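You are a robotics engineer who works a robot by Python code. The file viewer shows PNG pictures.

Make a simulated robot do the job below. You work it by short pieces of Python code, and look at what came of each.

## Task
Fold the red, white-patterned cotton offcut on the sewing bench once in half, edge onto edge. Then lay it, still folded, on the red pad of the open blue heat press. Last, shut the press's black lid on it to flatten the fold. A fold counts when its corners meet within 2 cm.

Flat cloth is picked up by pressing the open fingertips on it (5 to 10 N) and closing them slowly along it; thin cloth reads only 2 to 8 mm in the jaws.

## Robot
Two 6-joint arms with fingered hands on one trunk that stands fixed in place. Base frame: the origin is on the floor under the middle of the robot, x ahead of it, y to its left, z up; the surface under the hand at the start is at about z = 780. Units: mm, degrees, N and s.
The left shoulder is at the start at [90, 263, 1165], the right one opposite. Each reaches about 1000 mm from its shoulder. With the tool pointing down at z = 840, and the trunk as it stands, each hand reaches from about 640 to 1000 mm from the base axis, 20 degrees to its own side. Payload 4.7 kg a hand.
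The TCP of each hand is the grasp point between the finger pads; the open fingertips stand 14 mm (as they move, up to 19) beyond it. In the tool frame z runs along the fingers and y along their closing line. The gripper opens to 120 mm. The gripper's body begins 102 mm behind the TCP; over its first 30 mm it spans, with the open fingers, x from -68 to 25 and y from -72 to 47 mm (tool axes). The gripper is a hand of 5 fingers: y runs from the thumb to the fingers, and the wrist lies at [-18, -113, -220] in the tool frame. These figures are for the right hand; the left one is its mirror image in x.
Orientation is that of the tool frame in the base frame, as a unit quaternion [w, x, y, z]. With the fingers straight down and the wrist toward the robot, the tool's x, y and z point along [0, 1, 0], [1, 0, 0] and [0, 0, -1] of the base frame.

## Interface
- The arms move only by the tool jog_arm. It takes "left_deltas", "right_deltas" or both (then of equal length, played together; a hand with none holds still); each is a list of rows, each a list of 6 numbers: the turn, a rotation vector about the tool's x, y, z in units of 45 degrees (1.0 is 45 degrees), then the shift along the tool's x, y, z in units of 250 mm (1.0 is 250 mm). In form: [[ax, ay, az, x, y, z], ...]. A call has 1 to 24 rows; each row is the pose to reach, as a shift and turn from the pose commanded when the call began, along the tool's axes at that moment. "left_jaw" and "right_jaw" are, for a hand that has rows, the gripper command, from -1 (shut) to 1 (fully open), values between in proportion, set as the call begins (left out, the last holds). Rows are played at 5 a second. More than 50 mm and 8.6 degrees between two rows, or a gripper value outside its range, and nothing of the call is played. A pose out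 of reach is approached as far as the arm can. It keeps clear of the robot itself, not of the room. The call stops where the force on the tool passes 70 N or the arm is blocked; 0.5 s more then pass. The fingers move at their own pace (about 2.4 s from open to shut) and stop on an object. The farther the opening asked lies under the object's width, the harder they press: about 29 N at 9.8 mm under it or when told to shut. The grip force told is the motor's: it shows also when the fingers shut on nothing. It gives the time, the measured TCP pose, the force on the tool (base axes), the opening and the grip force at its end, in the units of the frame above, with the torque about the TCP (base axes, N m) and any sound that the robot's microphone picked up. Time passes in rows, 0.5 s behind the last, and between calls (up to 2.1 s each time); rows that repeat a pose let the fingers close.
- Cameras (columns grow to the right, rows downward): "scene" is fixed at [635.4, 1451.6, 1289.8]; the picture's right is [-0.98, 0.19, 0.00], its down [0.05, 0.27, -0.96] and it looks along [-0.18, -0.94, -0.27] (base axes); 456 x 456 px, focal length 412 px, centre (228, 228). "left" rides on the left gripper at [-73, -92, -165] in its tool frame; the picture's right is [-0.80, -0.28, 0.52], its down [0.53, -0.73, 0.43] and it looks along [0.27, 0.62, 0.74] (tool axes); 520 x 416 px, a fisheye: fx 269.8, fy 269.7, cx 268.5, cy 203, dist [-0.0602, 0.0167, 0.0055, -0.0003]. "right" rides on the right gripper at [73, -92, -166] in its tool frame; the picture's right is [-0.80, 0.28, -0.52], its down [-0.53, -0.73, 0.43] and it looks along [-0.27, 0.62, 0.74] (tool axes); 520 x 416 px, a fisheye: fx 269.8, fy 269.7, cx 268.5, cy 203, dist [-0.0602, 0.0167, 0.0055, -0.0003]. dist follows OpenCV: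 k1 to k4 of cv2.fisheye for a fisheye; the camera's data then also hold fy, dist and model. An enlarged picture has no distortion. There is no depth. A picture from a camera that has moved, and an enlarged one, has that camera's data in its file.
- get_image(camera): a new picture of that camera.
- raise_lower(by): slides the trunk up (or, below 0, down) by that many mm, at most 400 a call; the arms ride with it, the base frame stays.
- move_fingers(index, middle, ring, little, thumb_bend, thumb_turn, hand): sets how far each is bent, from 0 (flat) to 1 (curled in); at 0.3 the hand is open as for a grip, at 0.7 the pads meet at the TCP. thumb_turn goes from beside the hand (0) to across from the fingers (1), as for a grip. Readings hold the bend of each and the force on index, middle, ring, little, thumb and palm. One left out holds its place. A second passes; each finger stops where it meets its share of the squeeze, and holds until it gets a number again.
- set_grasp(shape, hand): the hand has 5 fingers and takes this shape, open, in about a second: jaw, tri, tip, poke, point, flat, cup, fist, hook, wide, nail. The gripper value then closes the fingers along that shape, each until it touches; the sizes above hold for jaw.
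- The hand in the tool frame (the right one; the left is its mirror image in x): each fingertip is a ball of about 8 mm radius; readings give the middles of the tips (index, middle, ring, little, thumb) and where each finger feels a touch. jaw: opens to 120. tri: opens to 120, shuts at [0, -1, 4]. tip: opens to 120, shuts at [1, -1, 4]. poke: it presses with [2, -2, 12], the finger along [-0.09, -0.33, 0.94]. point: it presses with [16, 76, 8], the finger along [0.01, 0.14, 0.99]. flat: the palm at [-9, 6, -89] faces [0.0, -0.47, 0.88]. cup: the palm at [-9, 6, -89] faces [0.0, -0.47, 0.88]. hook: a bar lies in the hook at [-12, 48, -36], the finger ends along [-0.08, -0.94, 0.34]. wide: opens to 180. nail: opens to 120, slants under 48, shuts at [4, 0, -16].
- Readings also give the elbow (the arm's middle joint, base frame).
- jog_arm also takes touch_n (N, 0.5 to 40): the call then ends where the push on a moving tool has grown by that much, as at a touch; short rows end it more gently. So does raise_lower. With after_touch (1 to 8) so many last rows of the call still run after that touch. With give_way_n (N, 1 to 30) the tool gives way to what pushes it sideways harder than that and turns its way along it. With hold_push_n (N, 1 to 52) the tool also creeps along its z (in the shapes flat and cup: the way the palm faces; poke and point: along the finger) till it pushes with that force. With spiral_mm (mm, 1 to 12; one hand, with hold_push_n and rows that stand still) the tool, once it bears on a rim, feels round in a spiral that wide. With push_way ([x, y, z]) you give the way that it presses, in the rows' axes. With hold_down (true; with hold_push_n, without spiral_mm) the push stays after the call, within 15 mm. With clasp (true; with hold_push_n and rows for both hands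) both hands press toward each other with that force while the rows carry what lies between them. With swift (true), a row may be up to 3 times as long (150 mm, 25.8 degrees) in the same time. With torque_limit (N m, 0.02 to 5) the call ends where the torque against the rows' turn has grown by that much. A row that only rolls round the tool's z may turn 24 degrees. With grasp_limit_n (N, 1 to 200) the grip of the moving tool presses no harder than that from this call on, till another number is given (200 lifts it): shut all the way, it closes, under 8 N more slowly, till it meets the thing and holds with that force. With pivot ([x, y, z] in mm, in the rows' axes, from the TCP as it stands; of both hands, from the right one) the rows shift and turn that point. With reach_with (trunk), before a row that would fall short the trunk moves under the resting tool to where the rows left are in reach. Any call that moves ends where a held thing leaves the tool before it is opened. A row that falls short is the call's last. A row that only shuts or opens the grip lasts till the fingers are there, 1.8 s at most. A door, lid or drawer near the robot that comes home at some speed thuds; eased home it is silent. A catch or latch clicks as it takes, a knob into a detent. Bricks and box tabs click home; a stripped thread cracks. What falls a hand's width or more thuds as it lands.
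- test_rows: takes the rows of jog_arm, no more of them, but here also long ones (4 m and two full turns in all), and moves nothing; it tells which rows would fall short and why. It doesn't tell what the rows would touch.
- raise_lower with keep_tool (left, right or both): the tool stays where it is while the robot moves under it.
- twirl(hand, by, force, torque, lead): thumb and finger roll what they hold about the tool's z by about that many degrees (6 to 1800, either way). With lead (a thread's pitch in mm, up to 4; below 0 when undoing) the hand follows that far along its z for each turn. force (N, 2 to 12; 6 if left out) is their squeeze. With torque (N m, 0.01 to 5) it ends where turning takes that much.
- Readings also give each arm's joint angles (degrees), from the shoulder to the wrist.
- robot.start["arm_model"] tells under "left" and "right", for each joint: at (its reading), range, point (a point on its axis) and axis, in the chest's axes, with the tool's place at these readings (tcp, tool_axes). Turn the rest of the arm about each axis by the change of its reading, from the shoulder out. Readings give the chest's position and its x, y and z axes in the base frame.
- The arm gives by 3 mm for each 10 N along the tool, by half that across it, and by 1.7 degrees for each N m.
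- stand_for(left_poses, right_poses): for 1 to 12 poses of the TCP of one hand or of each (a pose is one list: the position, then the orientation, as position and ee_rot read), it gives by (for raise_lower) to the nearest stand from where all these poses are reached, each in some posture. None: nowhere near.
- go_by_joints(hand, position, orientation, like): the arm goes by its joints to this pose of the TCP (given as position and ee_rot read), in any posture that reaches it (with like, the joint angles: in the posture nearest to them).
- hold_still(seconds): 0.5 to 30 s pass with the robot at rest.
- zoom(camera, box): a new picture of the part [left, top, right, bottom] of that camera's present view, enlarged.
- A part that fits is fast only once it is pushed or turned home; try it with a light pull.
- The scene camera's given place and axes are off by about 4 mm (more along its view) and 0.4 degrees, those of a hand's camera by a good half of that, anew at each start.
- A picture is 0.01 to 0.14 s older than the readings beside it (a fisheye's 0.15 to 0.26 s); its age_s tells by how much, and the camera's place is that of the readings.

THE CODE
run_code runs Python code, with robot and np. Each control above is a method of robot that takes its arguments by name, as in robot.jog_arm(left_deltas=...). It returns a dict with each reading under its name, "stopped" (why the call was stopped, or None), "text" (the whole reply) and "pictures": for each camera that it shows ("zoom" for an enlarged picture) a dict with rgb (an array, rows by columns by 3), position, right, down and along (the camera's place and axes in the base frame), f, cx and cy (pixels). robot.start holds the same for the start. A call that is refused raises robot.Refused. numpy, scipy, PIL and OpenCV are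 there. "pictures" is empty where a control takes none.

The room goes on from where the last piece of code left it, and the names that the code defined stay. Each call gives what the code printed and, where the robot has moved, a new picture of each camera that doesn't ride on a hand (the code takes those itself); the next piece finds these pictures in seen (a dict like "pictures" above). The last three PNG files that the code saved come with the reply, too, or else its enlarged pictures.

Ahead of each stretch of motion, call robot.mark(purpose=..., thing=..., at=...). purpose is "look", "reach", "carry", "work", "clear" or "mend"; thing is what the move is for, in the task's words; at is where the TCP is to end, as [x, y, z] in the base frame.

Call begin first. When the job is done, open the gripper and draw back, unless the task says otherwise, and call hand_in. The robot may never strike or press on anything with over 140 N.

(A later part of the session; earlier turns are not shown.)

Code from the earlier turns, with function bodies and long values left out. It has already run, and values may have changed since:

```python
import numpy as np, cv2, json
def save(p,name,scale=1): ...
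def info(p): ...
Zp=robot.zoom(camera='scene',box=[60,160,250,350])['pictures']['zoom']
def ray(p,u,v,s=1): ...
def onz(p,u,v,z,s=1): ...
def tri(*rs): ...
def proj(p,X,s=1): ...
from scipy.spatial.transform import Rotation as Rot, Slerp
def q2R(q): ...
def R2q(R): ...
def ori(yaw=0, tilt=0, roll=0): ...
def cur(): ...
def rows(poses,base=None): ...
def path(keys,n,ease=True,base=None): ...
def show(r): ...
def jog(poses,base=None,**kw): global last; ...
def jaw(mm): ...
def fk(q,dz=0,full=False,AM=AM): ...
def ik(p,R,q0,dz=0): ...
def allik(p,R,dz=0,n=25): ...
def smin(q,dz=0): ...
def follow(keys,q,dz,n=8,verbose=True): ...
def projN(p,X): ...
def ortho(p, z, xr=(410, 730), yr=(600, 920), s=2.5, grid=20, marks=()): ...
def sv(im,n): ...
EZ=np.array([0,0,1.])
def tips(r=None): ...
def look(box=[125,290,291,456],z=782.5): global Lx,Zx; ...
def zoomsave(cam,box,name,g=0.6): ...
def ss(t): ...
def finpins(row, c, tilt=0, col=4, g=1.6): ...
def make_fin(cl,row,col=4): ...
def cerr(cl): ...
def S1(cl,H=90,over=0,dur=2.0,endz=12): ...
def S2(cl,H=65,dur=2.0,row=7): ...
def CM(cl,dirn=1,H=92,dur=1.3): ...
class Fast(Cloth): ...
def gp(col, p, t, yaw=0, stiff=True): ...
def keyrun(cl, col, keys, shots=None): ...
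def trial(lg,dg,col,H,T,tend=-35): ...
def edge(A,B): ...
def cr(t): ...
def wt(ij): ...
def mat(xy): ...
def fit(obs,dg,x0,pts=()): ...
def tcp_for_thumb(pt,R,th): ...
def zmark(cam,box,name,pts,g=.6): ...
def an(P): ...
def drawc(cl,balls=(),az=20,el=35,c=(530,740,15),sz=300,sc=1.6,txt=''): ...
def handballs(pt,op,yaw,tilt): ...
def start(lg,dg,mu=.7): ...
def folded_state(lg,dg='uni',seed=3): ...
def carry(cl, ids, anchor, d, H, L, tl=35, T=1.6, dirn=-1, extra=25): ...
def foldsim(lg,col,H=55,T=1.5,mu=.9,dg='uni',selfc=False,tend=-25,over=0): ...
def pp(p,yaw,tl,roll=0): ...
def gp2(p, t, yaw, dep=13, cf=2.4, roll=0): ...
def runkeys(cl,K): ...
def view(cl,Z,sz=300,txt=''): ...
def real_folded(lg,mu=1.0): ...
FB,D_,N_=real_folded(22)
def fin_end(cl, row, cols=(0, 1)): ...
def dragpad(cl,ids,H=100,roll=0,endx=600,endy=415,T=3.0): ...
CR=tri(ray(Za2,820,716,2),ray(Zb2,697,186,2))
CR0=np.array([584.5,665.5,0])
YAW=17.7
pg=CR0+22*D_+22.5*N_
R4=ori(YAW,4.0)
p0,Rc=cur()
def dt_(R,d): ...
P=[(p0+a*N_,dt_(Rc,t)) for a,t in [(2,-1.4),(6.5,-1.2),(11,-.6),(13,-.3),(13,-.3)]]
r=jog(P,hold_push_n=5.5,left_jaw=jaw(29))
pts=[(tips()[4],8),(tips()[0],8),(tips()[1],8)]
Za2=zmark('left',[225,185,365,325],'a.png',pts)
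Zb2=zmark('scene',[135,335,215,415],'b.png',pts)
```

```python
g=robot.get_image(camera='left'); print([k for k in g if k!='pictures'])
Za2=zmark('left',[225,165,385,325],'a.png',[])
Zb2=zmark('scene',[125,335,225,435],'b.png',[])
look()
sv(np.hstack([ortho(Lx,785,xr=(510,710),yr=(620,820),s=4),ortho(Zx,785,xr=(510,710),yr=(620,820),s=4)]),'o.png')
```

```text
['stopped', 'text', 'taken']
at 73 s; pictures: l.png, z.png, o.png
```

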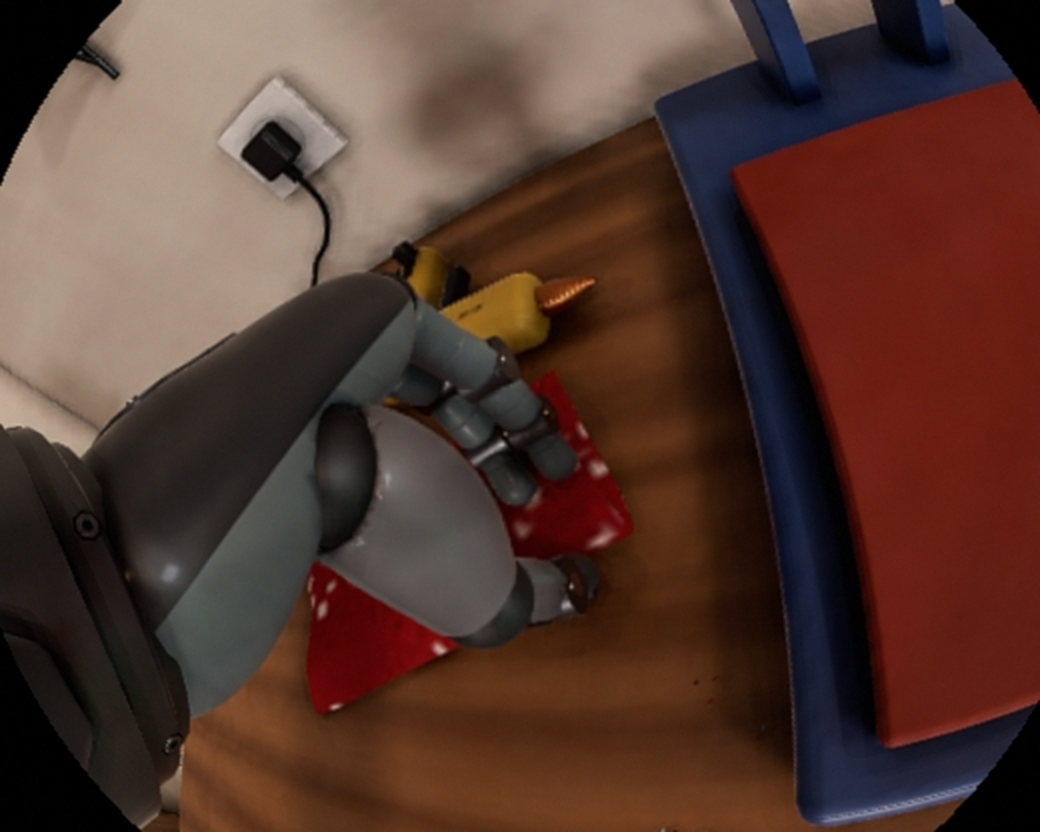

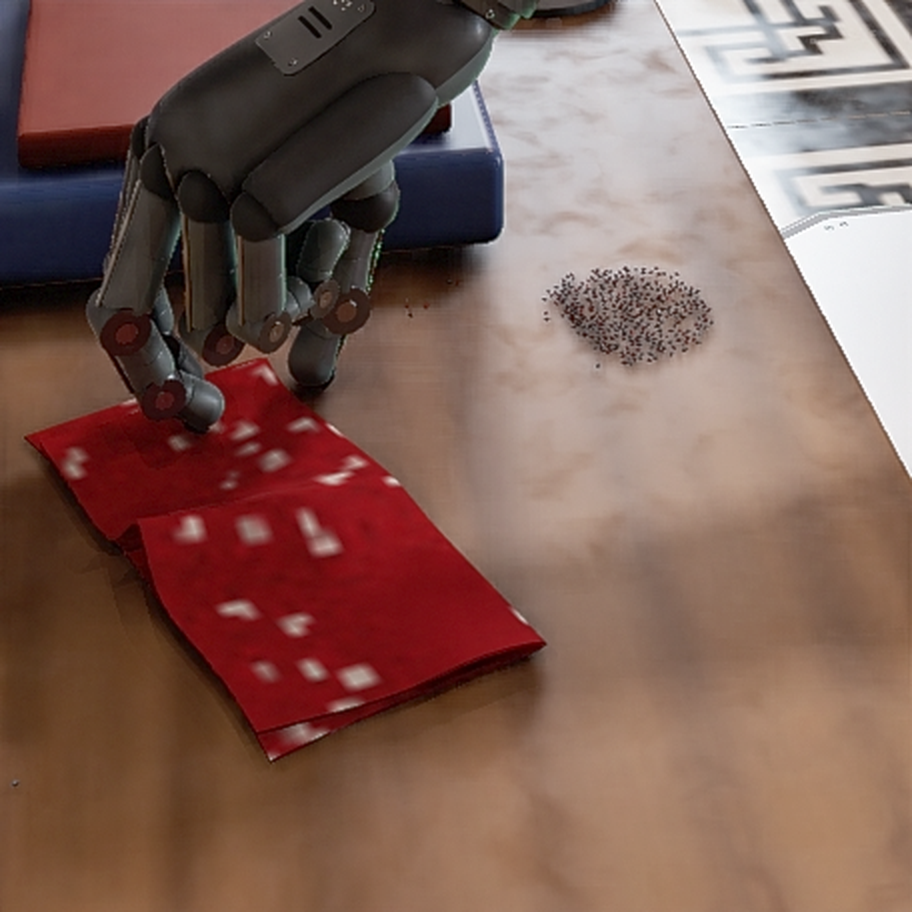

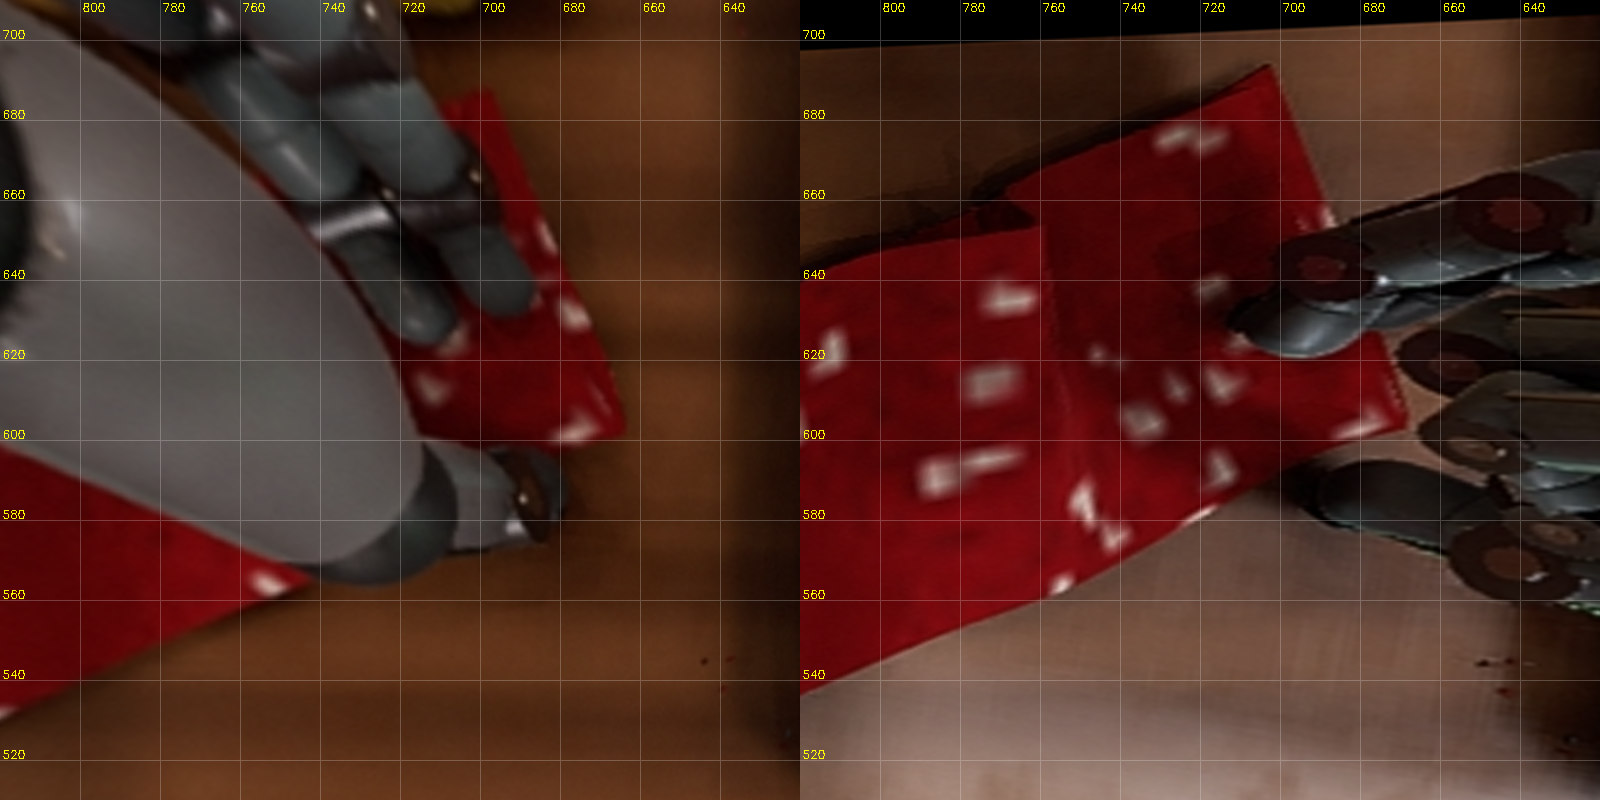

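```python
YAW=22; N_=np.array([np.cos(np.radians(YAW)),np.sin(np.radians(YAW)),0]); D_=np.array([-N_[1],N_[0],0]); CR0=np.array([602.5,666,0])
pg=CR0+41*N_+24.5*D_; R4=ori(YAW,1.1); p0,Rc=cur()
robot.mark(purpose='mend',thing='new pinch on the right end of the folded cotton offcut',at=[float(pg[0]),float(pg[1]),796])
r=jog(path([(p0+2*N_+7*EZ,Rc),((p0+pg)/2*[1,1,0]+EZ*806,ori(20,2.5)),(pg+EZ*803,R4)],6),left_jaw=jaw(61))
def ts(): return [(float(np.round((t-CR0)@N_,1)),float(np.round((t-CR0)@D_,1)),float(t[2])) for t in tips()[[0,1,4]]]
print(ts())
r=jog([(pg+EZ*z,R4) for z in [800,798,796.5,795,793.5,792,790.5,789,788]],touch_n=4); print(ts())
if r['stopped']:
    r=robot.jog_arm(left_deltas=[[0]*6]*2,hold_push_n=9); last=r; show(r); print(ts())
pts=[(tips()[4],8),(tips()[0],8),(tips()[1],8)]
Za2=zmark('left',[215,165,385,335],'a.png',pts)
Zb2=zmark('scene',[125,335,205,415],'b.png',pts)
```

```text
t 74.7 stopped None
  position [631.5, 706.0, 803.7]
  ee_rot [0.007, 0.56, 0.828, 0.007]
  wrist_force [0.7, -0.5, -0.3]
  moment [-0.04, 0.0, 0.01]
  gripper_width 61.4
  finger_force 0.0
  finger forces [0.0, 0.0, 0.0, 0.0, 0.0, 0.1]
  fingertips [[-10.5, 38.3, 4.6], [10.7, 38.7, 4.3], [28.8, -7.8, -65.6], [42.6, -9.1, -73.2], [0.6, -39.8, 4.1]]
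  joint angles [14.3, 52.1, 0.0, 72.8, 41.4, -55.5, 15.3]
  elbow [190.1, 596.6, 1030.7]
  left joints allow a turn about the tool's z of [60.0, -110.0]
  trunk travel left (down, up) [-750.0, 190.0]
  chest position [4.9, 3.0, 1274.0]
[(80.2, 15.6, 799.9), (80.7, 36.9, 800.1), (2.2, 27.0, 798.8)]
t 76.5 stopped stopped in row 6 (left hand): the force on the tool changed by as much as was asked; the commanded pose now lies on the row's line, as far along as the tool got
  position [632.7, 703.0, 795.8]
  ee_rot [0.006, 0.56, 0.829, 0.009]
  wrist_force [-0.9, -0.4, 0.7]
  moment [-0.02, -0.06, 0.01]
  gripper_width 61.6
  finger_force 0.1
  finger forces [0.1, 0.0, 0.0, 0.0, 0.0, 0.0]
  fingertips [[-10.5, 39.2, 5.2], [9.9, 38.5, 4.1], [28.8, -7.8, -65.6], [42.6, -9.1, -73.2], [0.6, -39.8, 4.1]]
  joint angles [14.1, 51.3, 0.0, 72.5, 40.3, -54.8, 15.3]
  elbow [194.5, 594.4, 1025.1]
  left joints allow a turn about the tool's z of [60.0, -110.0]
  trunk travel left (down, up) [-750.0, 190.0]
  chest position [5.0, 3.0, 1274.0]
  stopped in row 6 (left hand) the force on the tool changed by as much as was asked; the commanded pose now lies on the row's line, as far along as the tool got
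[(81.2, 12.4, 791.4), (80.5, 32.8, 792.5), (2.1, 23.6, 790.8)]
t 77.2 stopped None
  position [632.7, 703.0, 795.6]
  ee_rot [0.006, 0.56, 0.828, 0.011]
  wrist_force [-0.9, -0.2, 7.7]
  moment [0.0, 0.06, 0.03]
  gripper_width 61.4
  finger_force 0.0
  finger forces [0.1, 0.1, 0.1, 0.0, 3.8, 0.1]
  fingertips [[-10.5, 39.2, 5.2], [10.2, 39.3, 4.9], [28.8, -7.8, -65.6], [42.6, -9.1, -73.2], [0.6, -39.8, 4.1]]
  joint angles [14.2, 51.2, 0.0, 72.1, 40.2, -54.5, 15.0]
  elbow [194.2, 594.3, 1023.8]
  left joints allow a turn about the tool's z of [60.0, -110.0]
  trunk travel left (down, up) [-750.0, 190.0]
  chest position [3.2, 2.7, 1273.7]
[(81.2, 12.4, 791.4), (81.3, 33.1, 791.7), (2.1, 23.7, 790.5)]
at 77 s; pictures: scene, a.png, b.png
```

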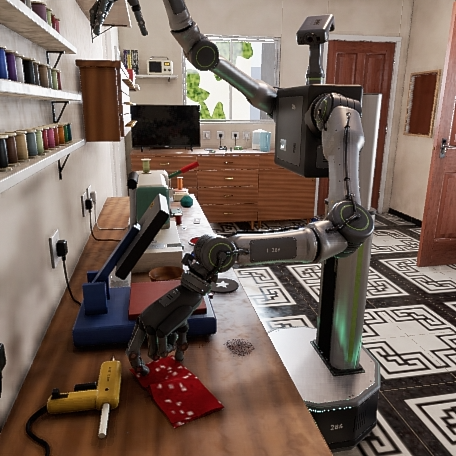

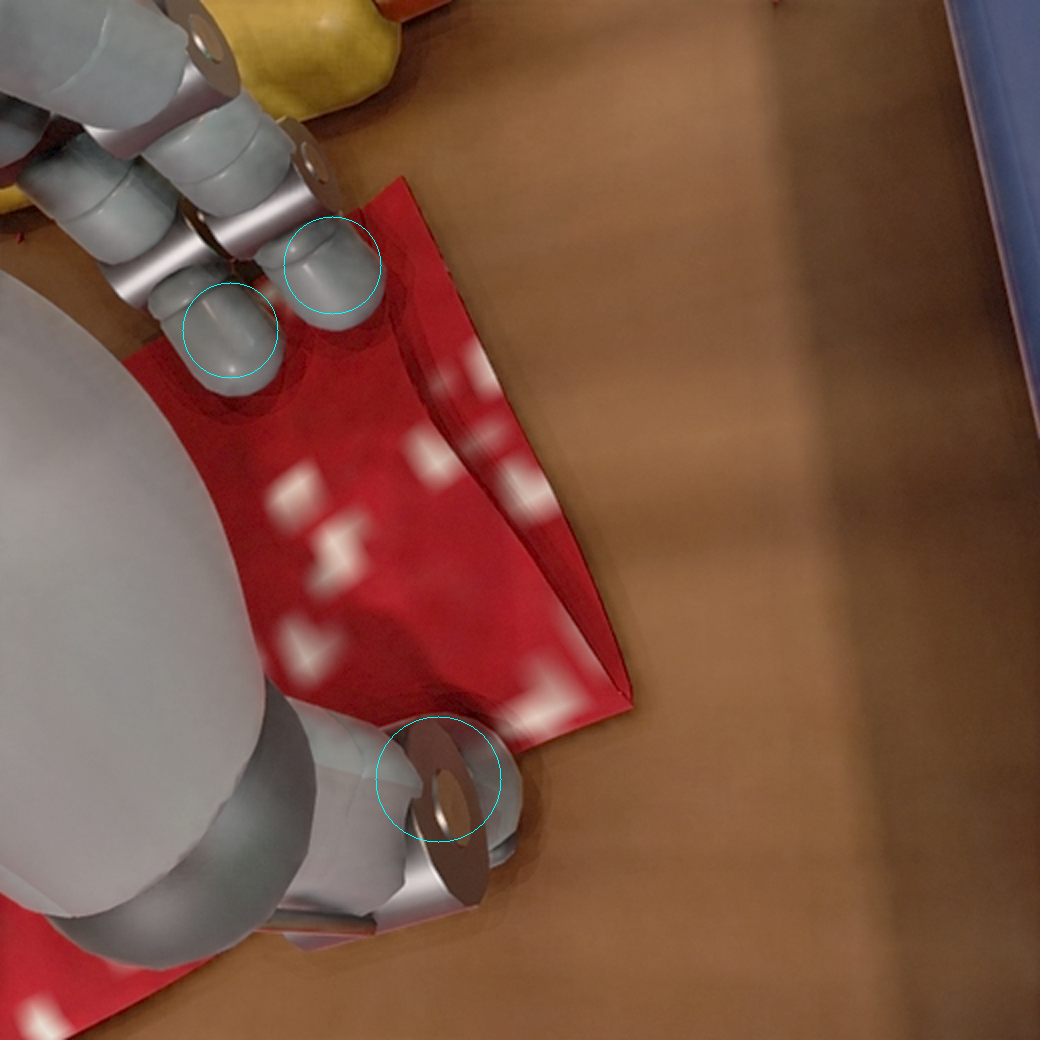

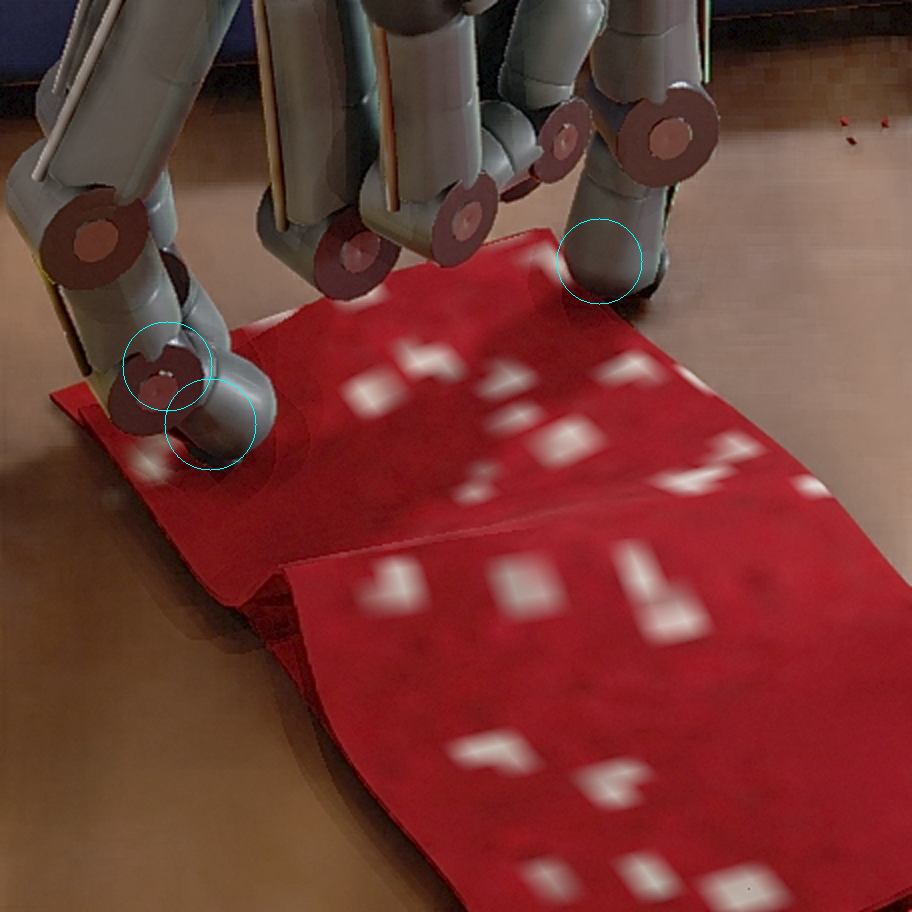

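```python
p0,Rc=cur()
robot.mark(purpose='work',thing='pinch up both layers of the folded cotton offcut',at=(p0+27*N_).round().tolist())
P=[(p0+a*N_+z*EZ,dt_(Rc,t)) for a,z,t in [(4,-.6,0),(9,-1.1,.3),(14,-1.5,.7),(19,-1.9,1.2),(23.5,-2.2,1.8),(26,-2.3,2.2),(26,-2.3,2.2),(26,-2.3,2.2)]]
r=jog(P,hold_push_n=9,left_jaw=-1); print(ts())
pts=[(tips()[4],8),(tips()[0],8),(tips()[1],8)]
Za2=zmark('left',[215,165,385,335],'a.png',pts)
Zb2=zmark('scene',[120,335,230,445],'b.png',pts)
```

```text
t 79.6 stopped None
  position [654.9, 713.8, 796.8]
  ee_rot [0.011, 0.559, 0.829, 0.022]
  wrist_force [-2.5, -1.2, 9.9]
  moment [-0.11, 0.3, -0.01]
  gripper_width 14.6
  finger_force 0.1
  finger forces [0.1, 0.0, 0.1, 0.0, 7.6, 0.1]
  fingertips [[-9.9, 9.1, 5.3], [10.6, 9.3, 5.2], [28.8, -7.8, -65.6], [42.6, -9.1, -73.2], [0.3, -29.6, 3.3]]
  joint angles [17.8, 50.1, 0.0, 66.7, 40.0, -52.5, 11.9]
  elbow [218.8, 584.9, 1027.7]
  left joints allow a turn about the tool's z of [50.0, -100.0]
  trunk travel left (down, up) [-750.0, 190.0]
  chest position [3.0, 2.5, 1273.6]
[(75.9, 14.9, 791.9), (76.1, 35.3, 792.1), (37.1, 25.0, 792.1)]
at 81 s; pictures: scene, a.png, b.png
```

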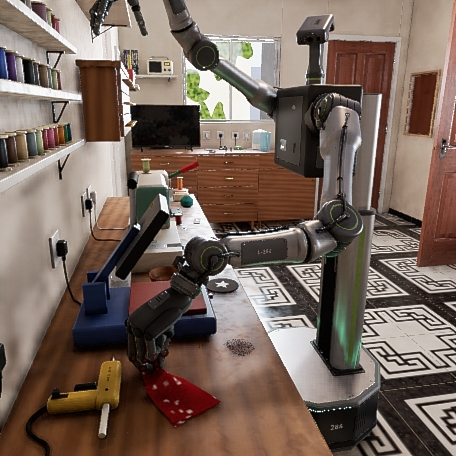

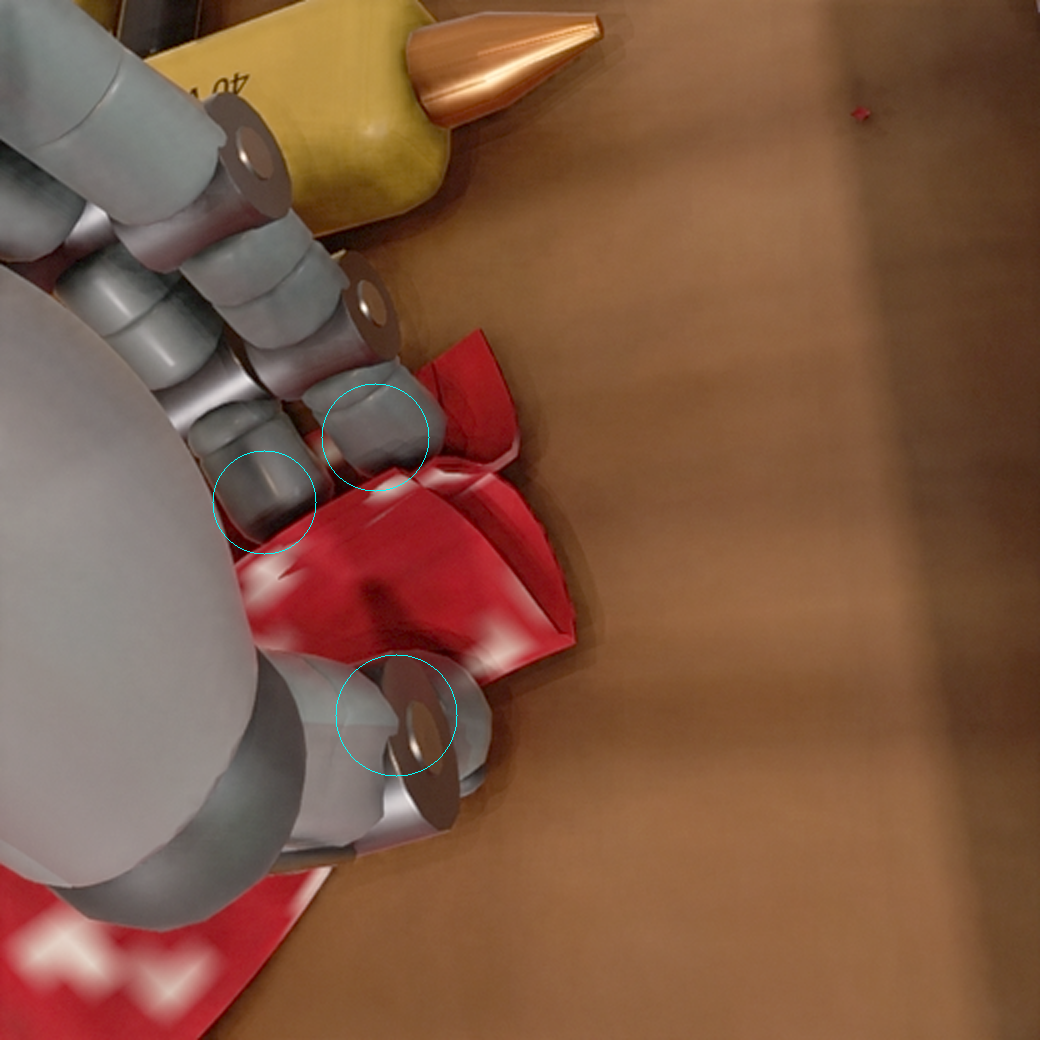

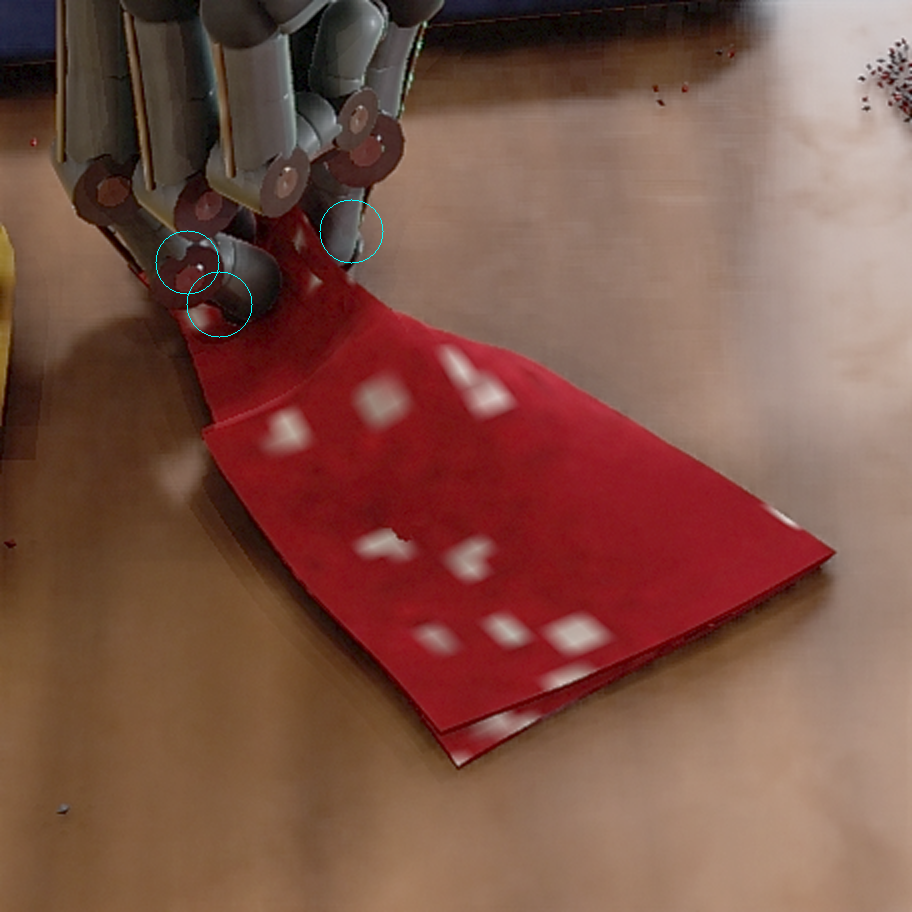

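```python
Za2=zmark('left',[215,165,385,335],'c.png',[])
p0,Rc=cur()
P=[(p0+z*EZ,Rc) for z in [1.2,2.0,2.2,2.2]]
r=jog(P); print(ts())
pts=[(tips()[4],8),(tips()[0],8),(tips()[1],8)]
Za2=zmark('left',[230,185,360,315],'a.png',pts)
Zb2=zmark('scene',[120,335,230,445],'b.png',pts)
```

```text
t 82.1 stopped None
  position [655.8, 713.9, 796.9]
  ee_rot [0.013, 0.559, 0.828, 0.025]
  wrist_force [0.5, 0.0, 5.2]
  moment [-0.04, 0.07, 0.01]
  gripper_width 0.0
  finger_force 9.9
  finger forces [0.0, 0.1, 0.0, 0.0, 0.0, 0.1]
  fingertips [[-10.0, -1.1, 3.6], [8.6, 2.3, 5.0], [30.0, -4.9, -77.5], [44.5, -7.0, -83.3], [-0.6, -21.1, 3.7]]
  joint angles [17.7, 50.1, 0.0, 66.9, 39.8, -52.1, 12.2]
  elbow [215.5, 585.1, 1025.8]
  left joints allow a turn about the tool's z of [50.0, -100.0]
  trunk travel left (down, up) [-750.0, 190.0]
  chest position [4.8, 3.9, 1273.2]
[(66.5, 14.5, 793.2), (70.0, 33.1, 792.1), (46.5, 23.9, 792.0)]
at 82 s; pictures: scene, c.png, a.png, b.png
```

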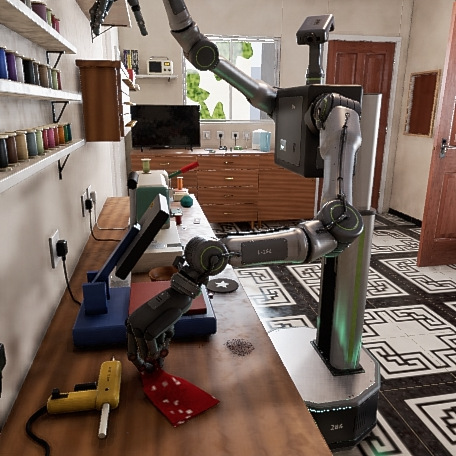

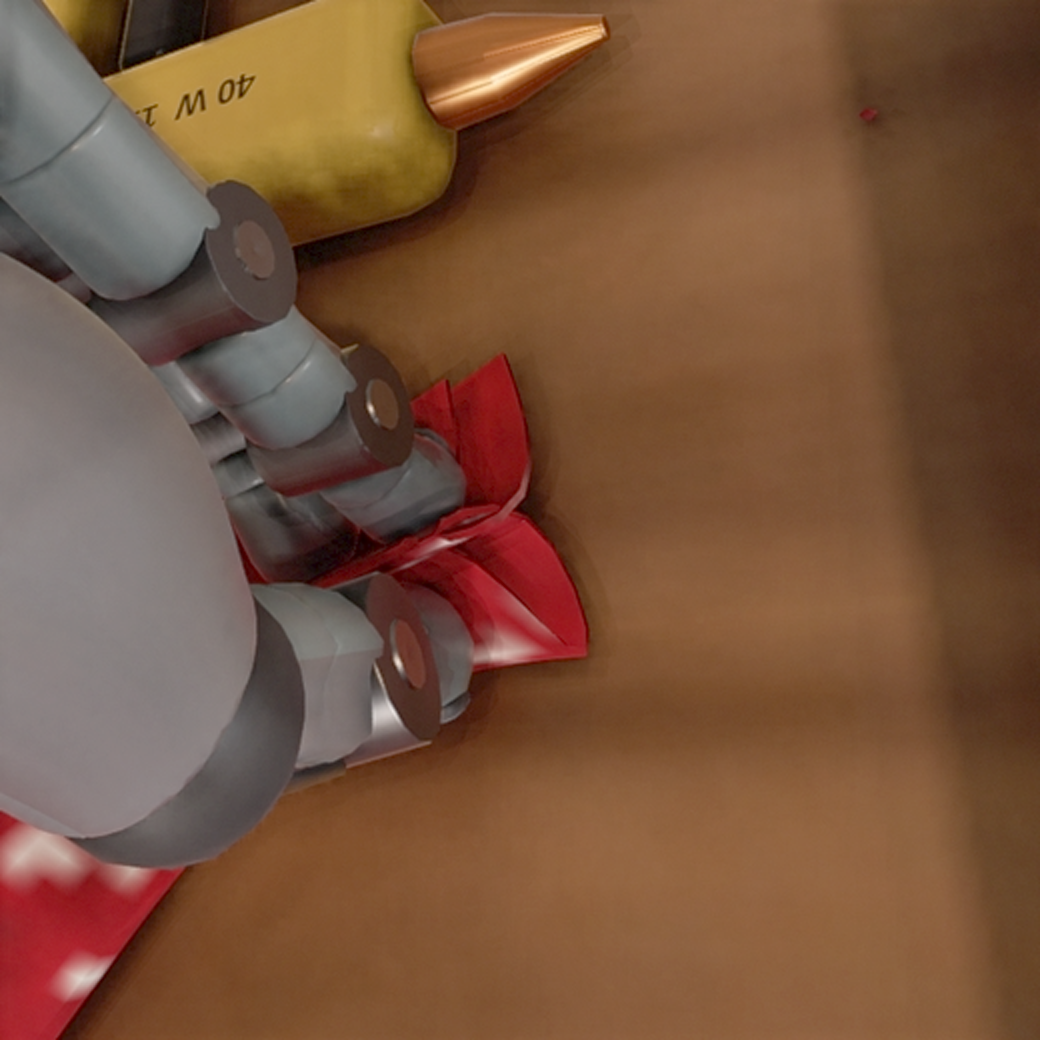

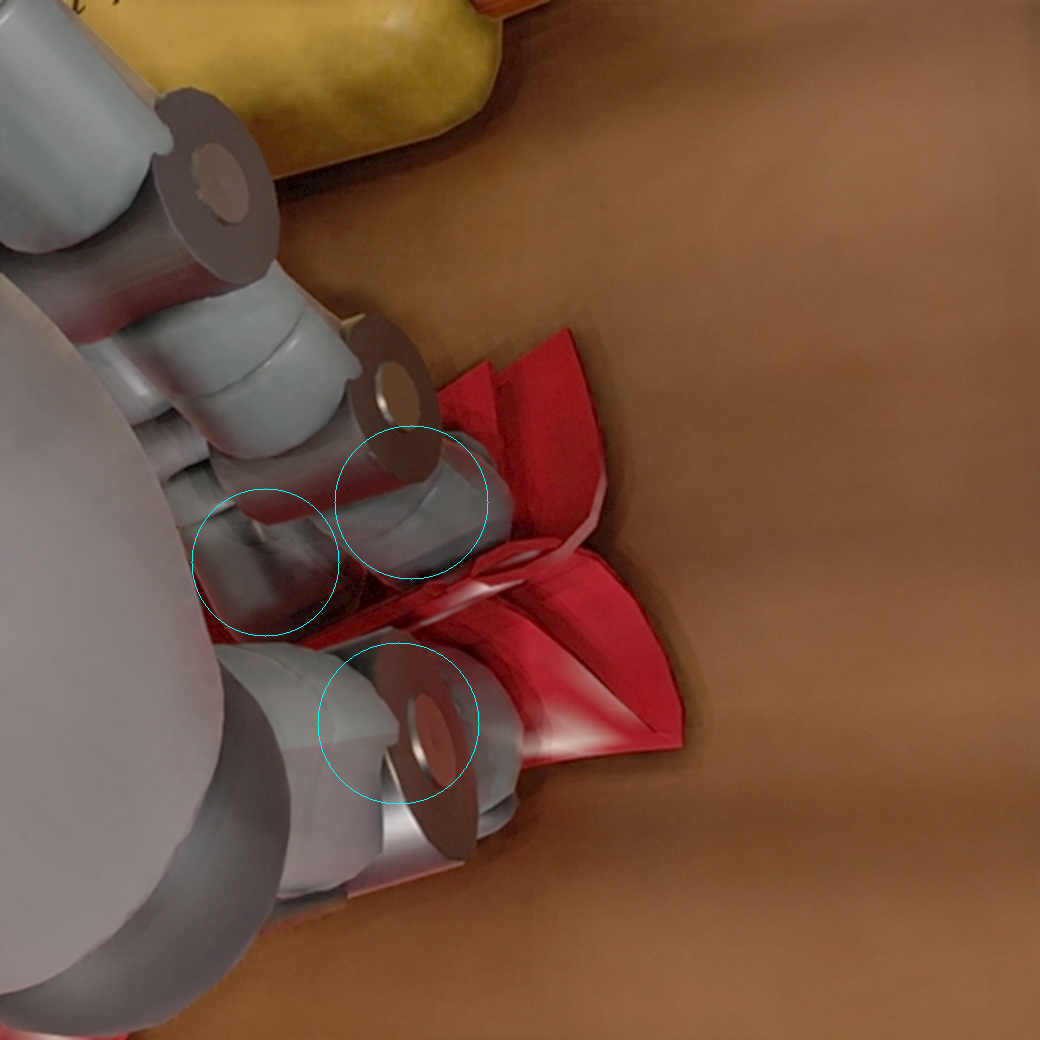

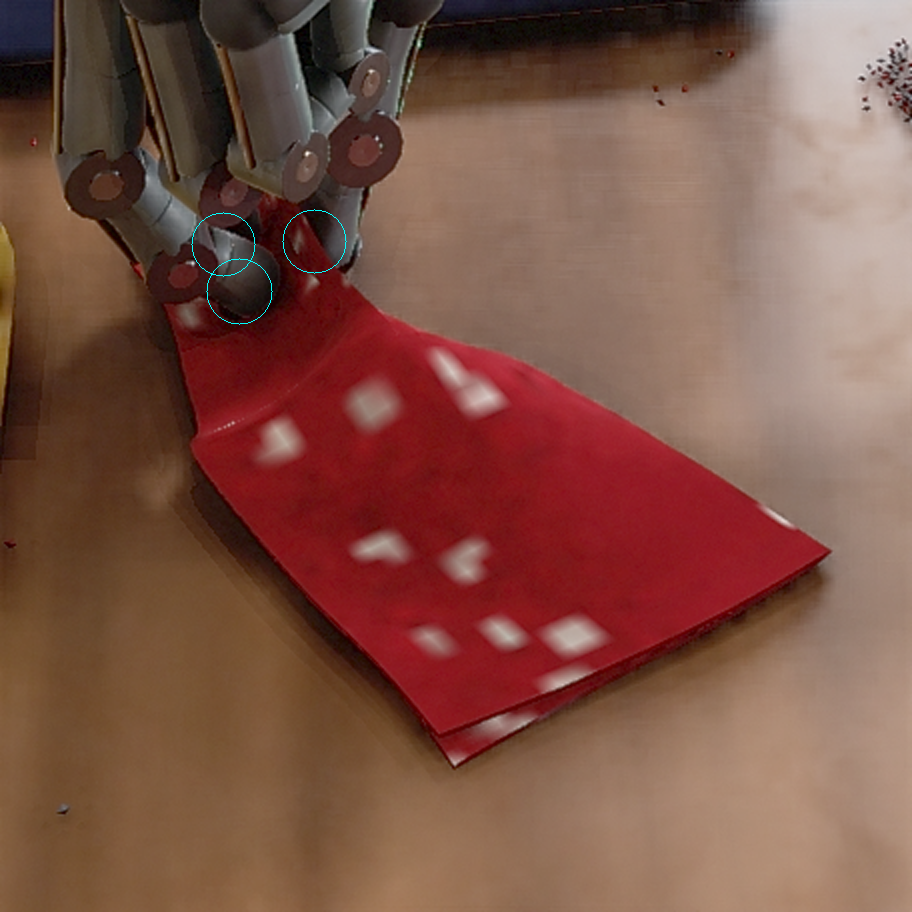

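```python
PIN=np.array([-0.5,-10,4.0]); p0,Rc=cur(); pin0=p0+Rc.apply(PIN); print(pin0)
P=[(p0+4*EZ,Rc),(p0+11*EZ-1*D_,Rc)]
P+=path([pp(pin0+[-12,-16,50],17,9)],5,base=P[-1],ease=False)
robot.mark(purpose='carry',thing='folded cotton offcut onto the red pad',at=P[-1][0].round().tolist())
r=jog(P); print(tips())
look(box=[105,270,281,446])
Za2=zmark('left',[230,185,380,335],'a.png',[])
```

```text
[646.92402401 709.81315391 792.34316565]
t 84.4 stopped None
  position [642.6, 696.6, 845.6]
  ee_rot [0.045, 0.592, 0.802, 0.063]
  wrist_force [0.3, 0.7, -0.1]
  moment [-0.01, 0.05, 0.0]
  gripper_width 0.0
  finger_force 9.5
  finger forces [0.0, 0.0, 0.0, 0.1, 0.0, 0.0]
  fingertips [[-10.1, -1.1, 3.8], [9.3, 0.6, 4.8], [30.0, -4.9, -77.5], [44.5, -7.0, -83.3], [0.7, -20.1, 3.6]]
  joint angles [11.0, 55.0, 0.0, 80.1, 42.4, -49.9, 16.1]
  elbow [172.8, 611.5, 1039.4]
  left joints allow a turn about the tool's z of [80.0, -140.0]
  trunk travel left (down, up) [-750.0, 190.0]
  chest position [5.4, 4.5, 1273.6]
[[645.1 686.8 841.7]
 [641.1 705.9 841. ]
 [617.8 720.1 921.5]
 [610.6 733.1 926.9]
 [623.9 691.6 838.9]]
at 86 s; pictures: scene, l.png, z.png, a.png
```

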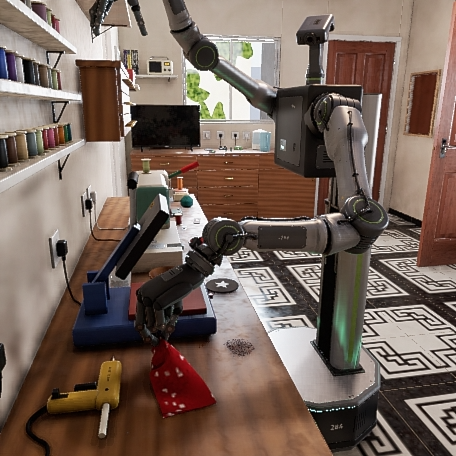

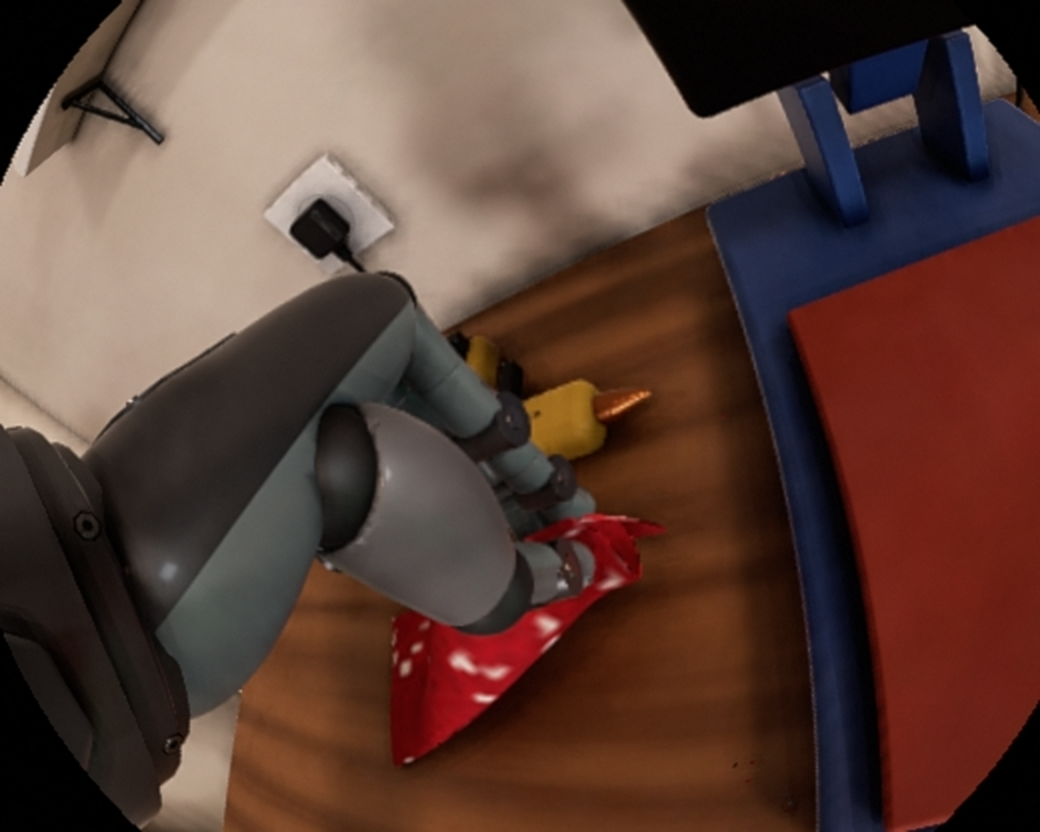

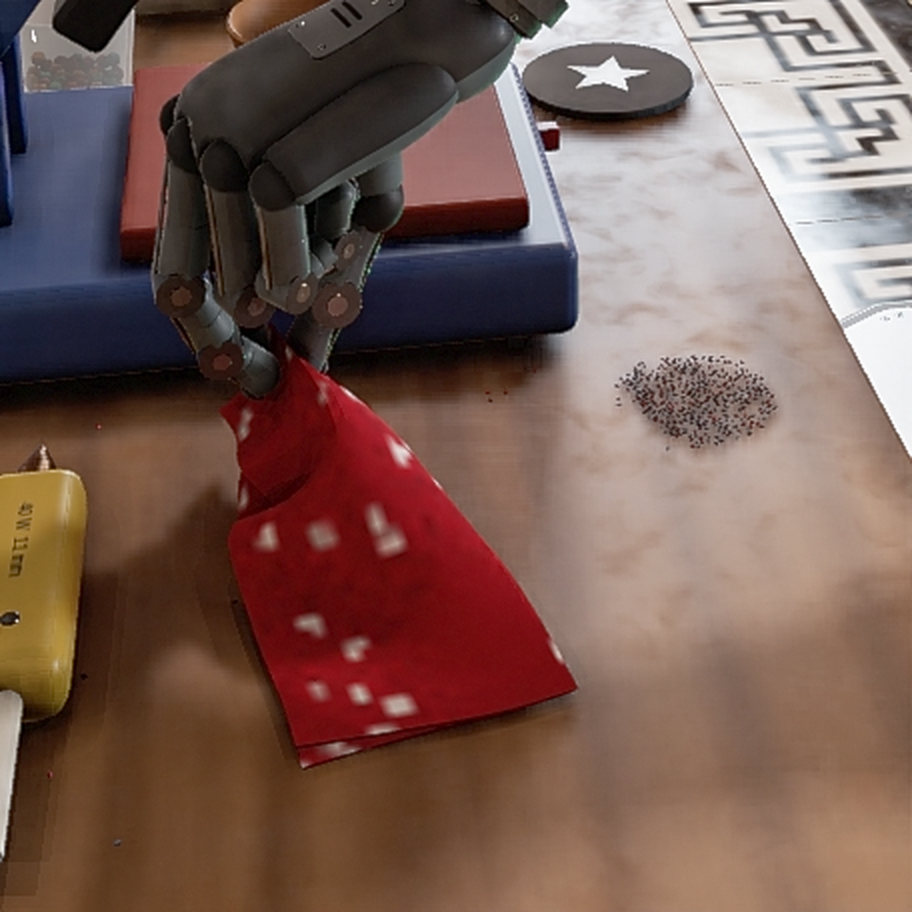

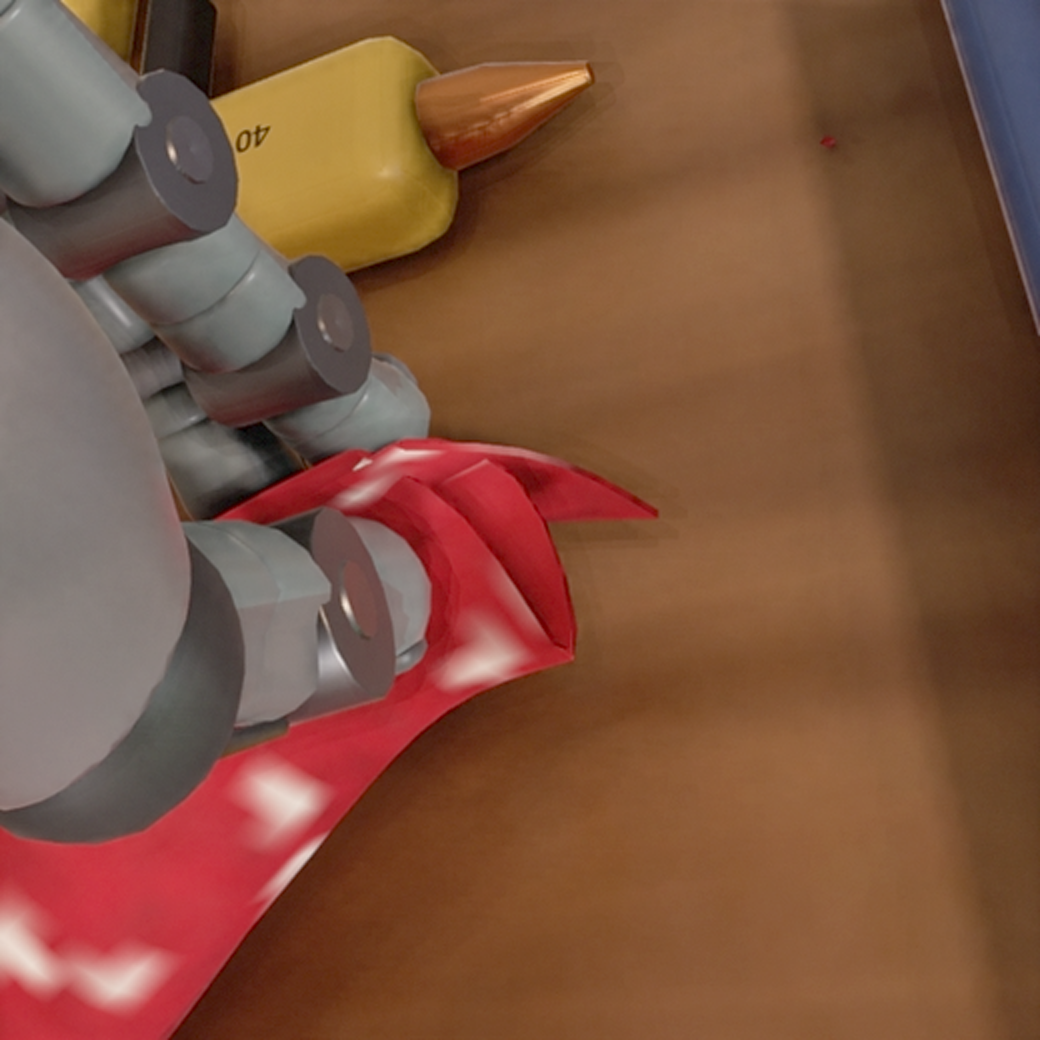

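```python
p0,Rc=cur(); xax=Rc.apply([1,0,0]); OUT=[]
for uv,lat in [((160,105),-18),((185,80),-10),((152,265),5),((262,35),0),((330,0),0)]:
    o,d=ray(Zx,*uv,2); s=(lat-(o-p0)@xax)/(d@xax); q=Rc.inv().apply(o+s*d-p0); OUT.append(q); print(q.round())
OUT=np.array(OUT+[[0,50,-100],[30,50,-95],[0,0,-165],[0,-60,-240]])
LA,LB=np.array([702,931.]),np.array([595.5,1073.7])
def clear(p,R):
    Q=p+R.apply(OUT); d=LB-LA; out=[]
    for q in Q:
        t=np.clip((q[[0,2]]-LA)@d/(d@d),0,1); v=q[[0,2]]-(LA+t*d); s=np.linalg.norm(v)*(1 if v@np.array([-d[1],d[0]])>0 else -1); dy=max(q[1]-15-585,411-q[1]-15,0)
        out.append(np.hypot(max(s,0),dy) if dy>0 else s)
    return min(out)
keys=[pp([618,665,890],10,17),pp([598,610,912],3,25),pp([596,530,910],0,25),pp([598,450,906],0,24)]
P=path(keys,17)
print([round(clear(*x)) for x in P])
print(robot.test_rows(left_deltas=rows(P))['text'][:150])
follow([(str(i),*P[i]) for i in (3,7,11,16)]+[('end',*pp([592,424,862],0,10))],np.array(last['left_joint angles']),120,3)
```

```text
[ -18.   41. -100.]
[ -10.   34. -112.]
[  5.  45. -45.]
[  -0.   10. -133.]
[   0.  -16. -146.]
[83, 76, 65, 53, 39, 26, 21, 16, 16, 17, 17, 18, 18, 17, 17, 17, 17]
every row is in reach
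left fingertips at the last pose, as now bent (base frame): [[607.0, 440.0, 909.0], [609.0, 460.0, 909.0], [569.0, 481.0, 982.0]
  3       [  4.  60.   0.  91.  46. -42.  18.] err 0.0 smin 85 elbow [ 127.  637. 1066.]
  7       [ -4.  62.   0. 103.  40. -33.  25.] err 0.0 smin 74 elbow [  82.  644. 1071.]
  11      [ -2.  55.   0. 112.  33. -42.  26.] err 0.0 smin 82 elbow [  90.  617. 1028.]
  16      [  2.  44.   0. 119.  25. -55.  25.] err 0.0 smin 109 elbow [115. 561. 966.]
  end     [  8.  37.   0. 115.  28. -72.  18.] err 0.0 smin 123 elbow [159. 520. 939.]
at 88 s; pictures: scene
```

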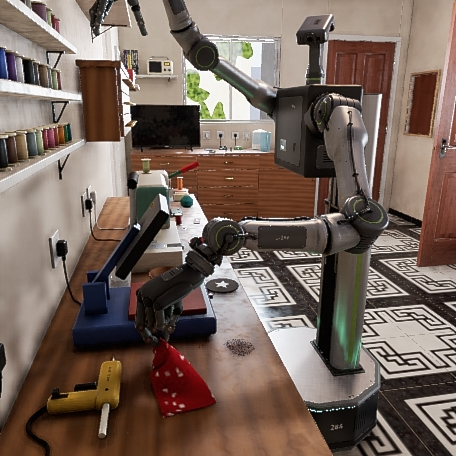

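```python
P=path([pp([618,667,890],10,17),pp([598,612,912],3,25),pp([596,535,910],0,25)],13)
robot.mark(purpose='carry',thing='folded cotton offcut onto the red pad',at=P[-1][0].round().tolist())
r=jog(P); print(tips())
look(box=[105,250,265,410])
Za2=zmark('left',[180,185,400,405],'a.png',[])
```

```text
t 91.1 stopped None
  position [604.2, 535.3, 917.9]
  ee_rot [0.156, 0.689, 0.69, 0.155]
  wrist_force [0.1, 0.4, 0.4]
  moment [0.0, -0.01, 0.03]
  gripper_width 0.0
  finger_force 10.3
  finger forces [0.0, 0.0, 0.0, 0.0, 0.1, 0.1]
  fingertips [[-10.1, -1.1, 3.8], [9.9, 1.1, 4.9], [30.0, -4.9, -77.5], [44.5, -7.0, -83.3], [0.7, -20.1, 3.6]]
  joint angles [-2.7, 56.3, 0.0, 111.9, 33.1, -40.6, 27.1]
  elbow [84.5, 620.3, 1035.6]
  left joints allow a turn about the tool's z of [140.0, -100.0]
  trunk travel left (down, up) [-750.0, 190.0]
  chest position [4.6, 4.3, 1273.9]
[[604.8 525.2 914. ]
 [607.3 545.2 913.9]
 [566.5 565.4 985.7]
 [562.1 579.9 990.1]
 [587.6 536.  906. ]]
at 91 s; pictures: scene, l.png, z.png, a.png
```

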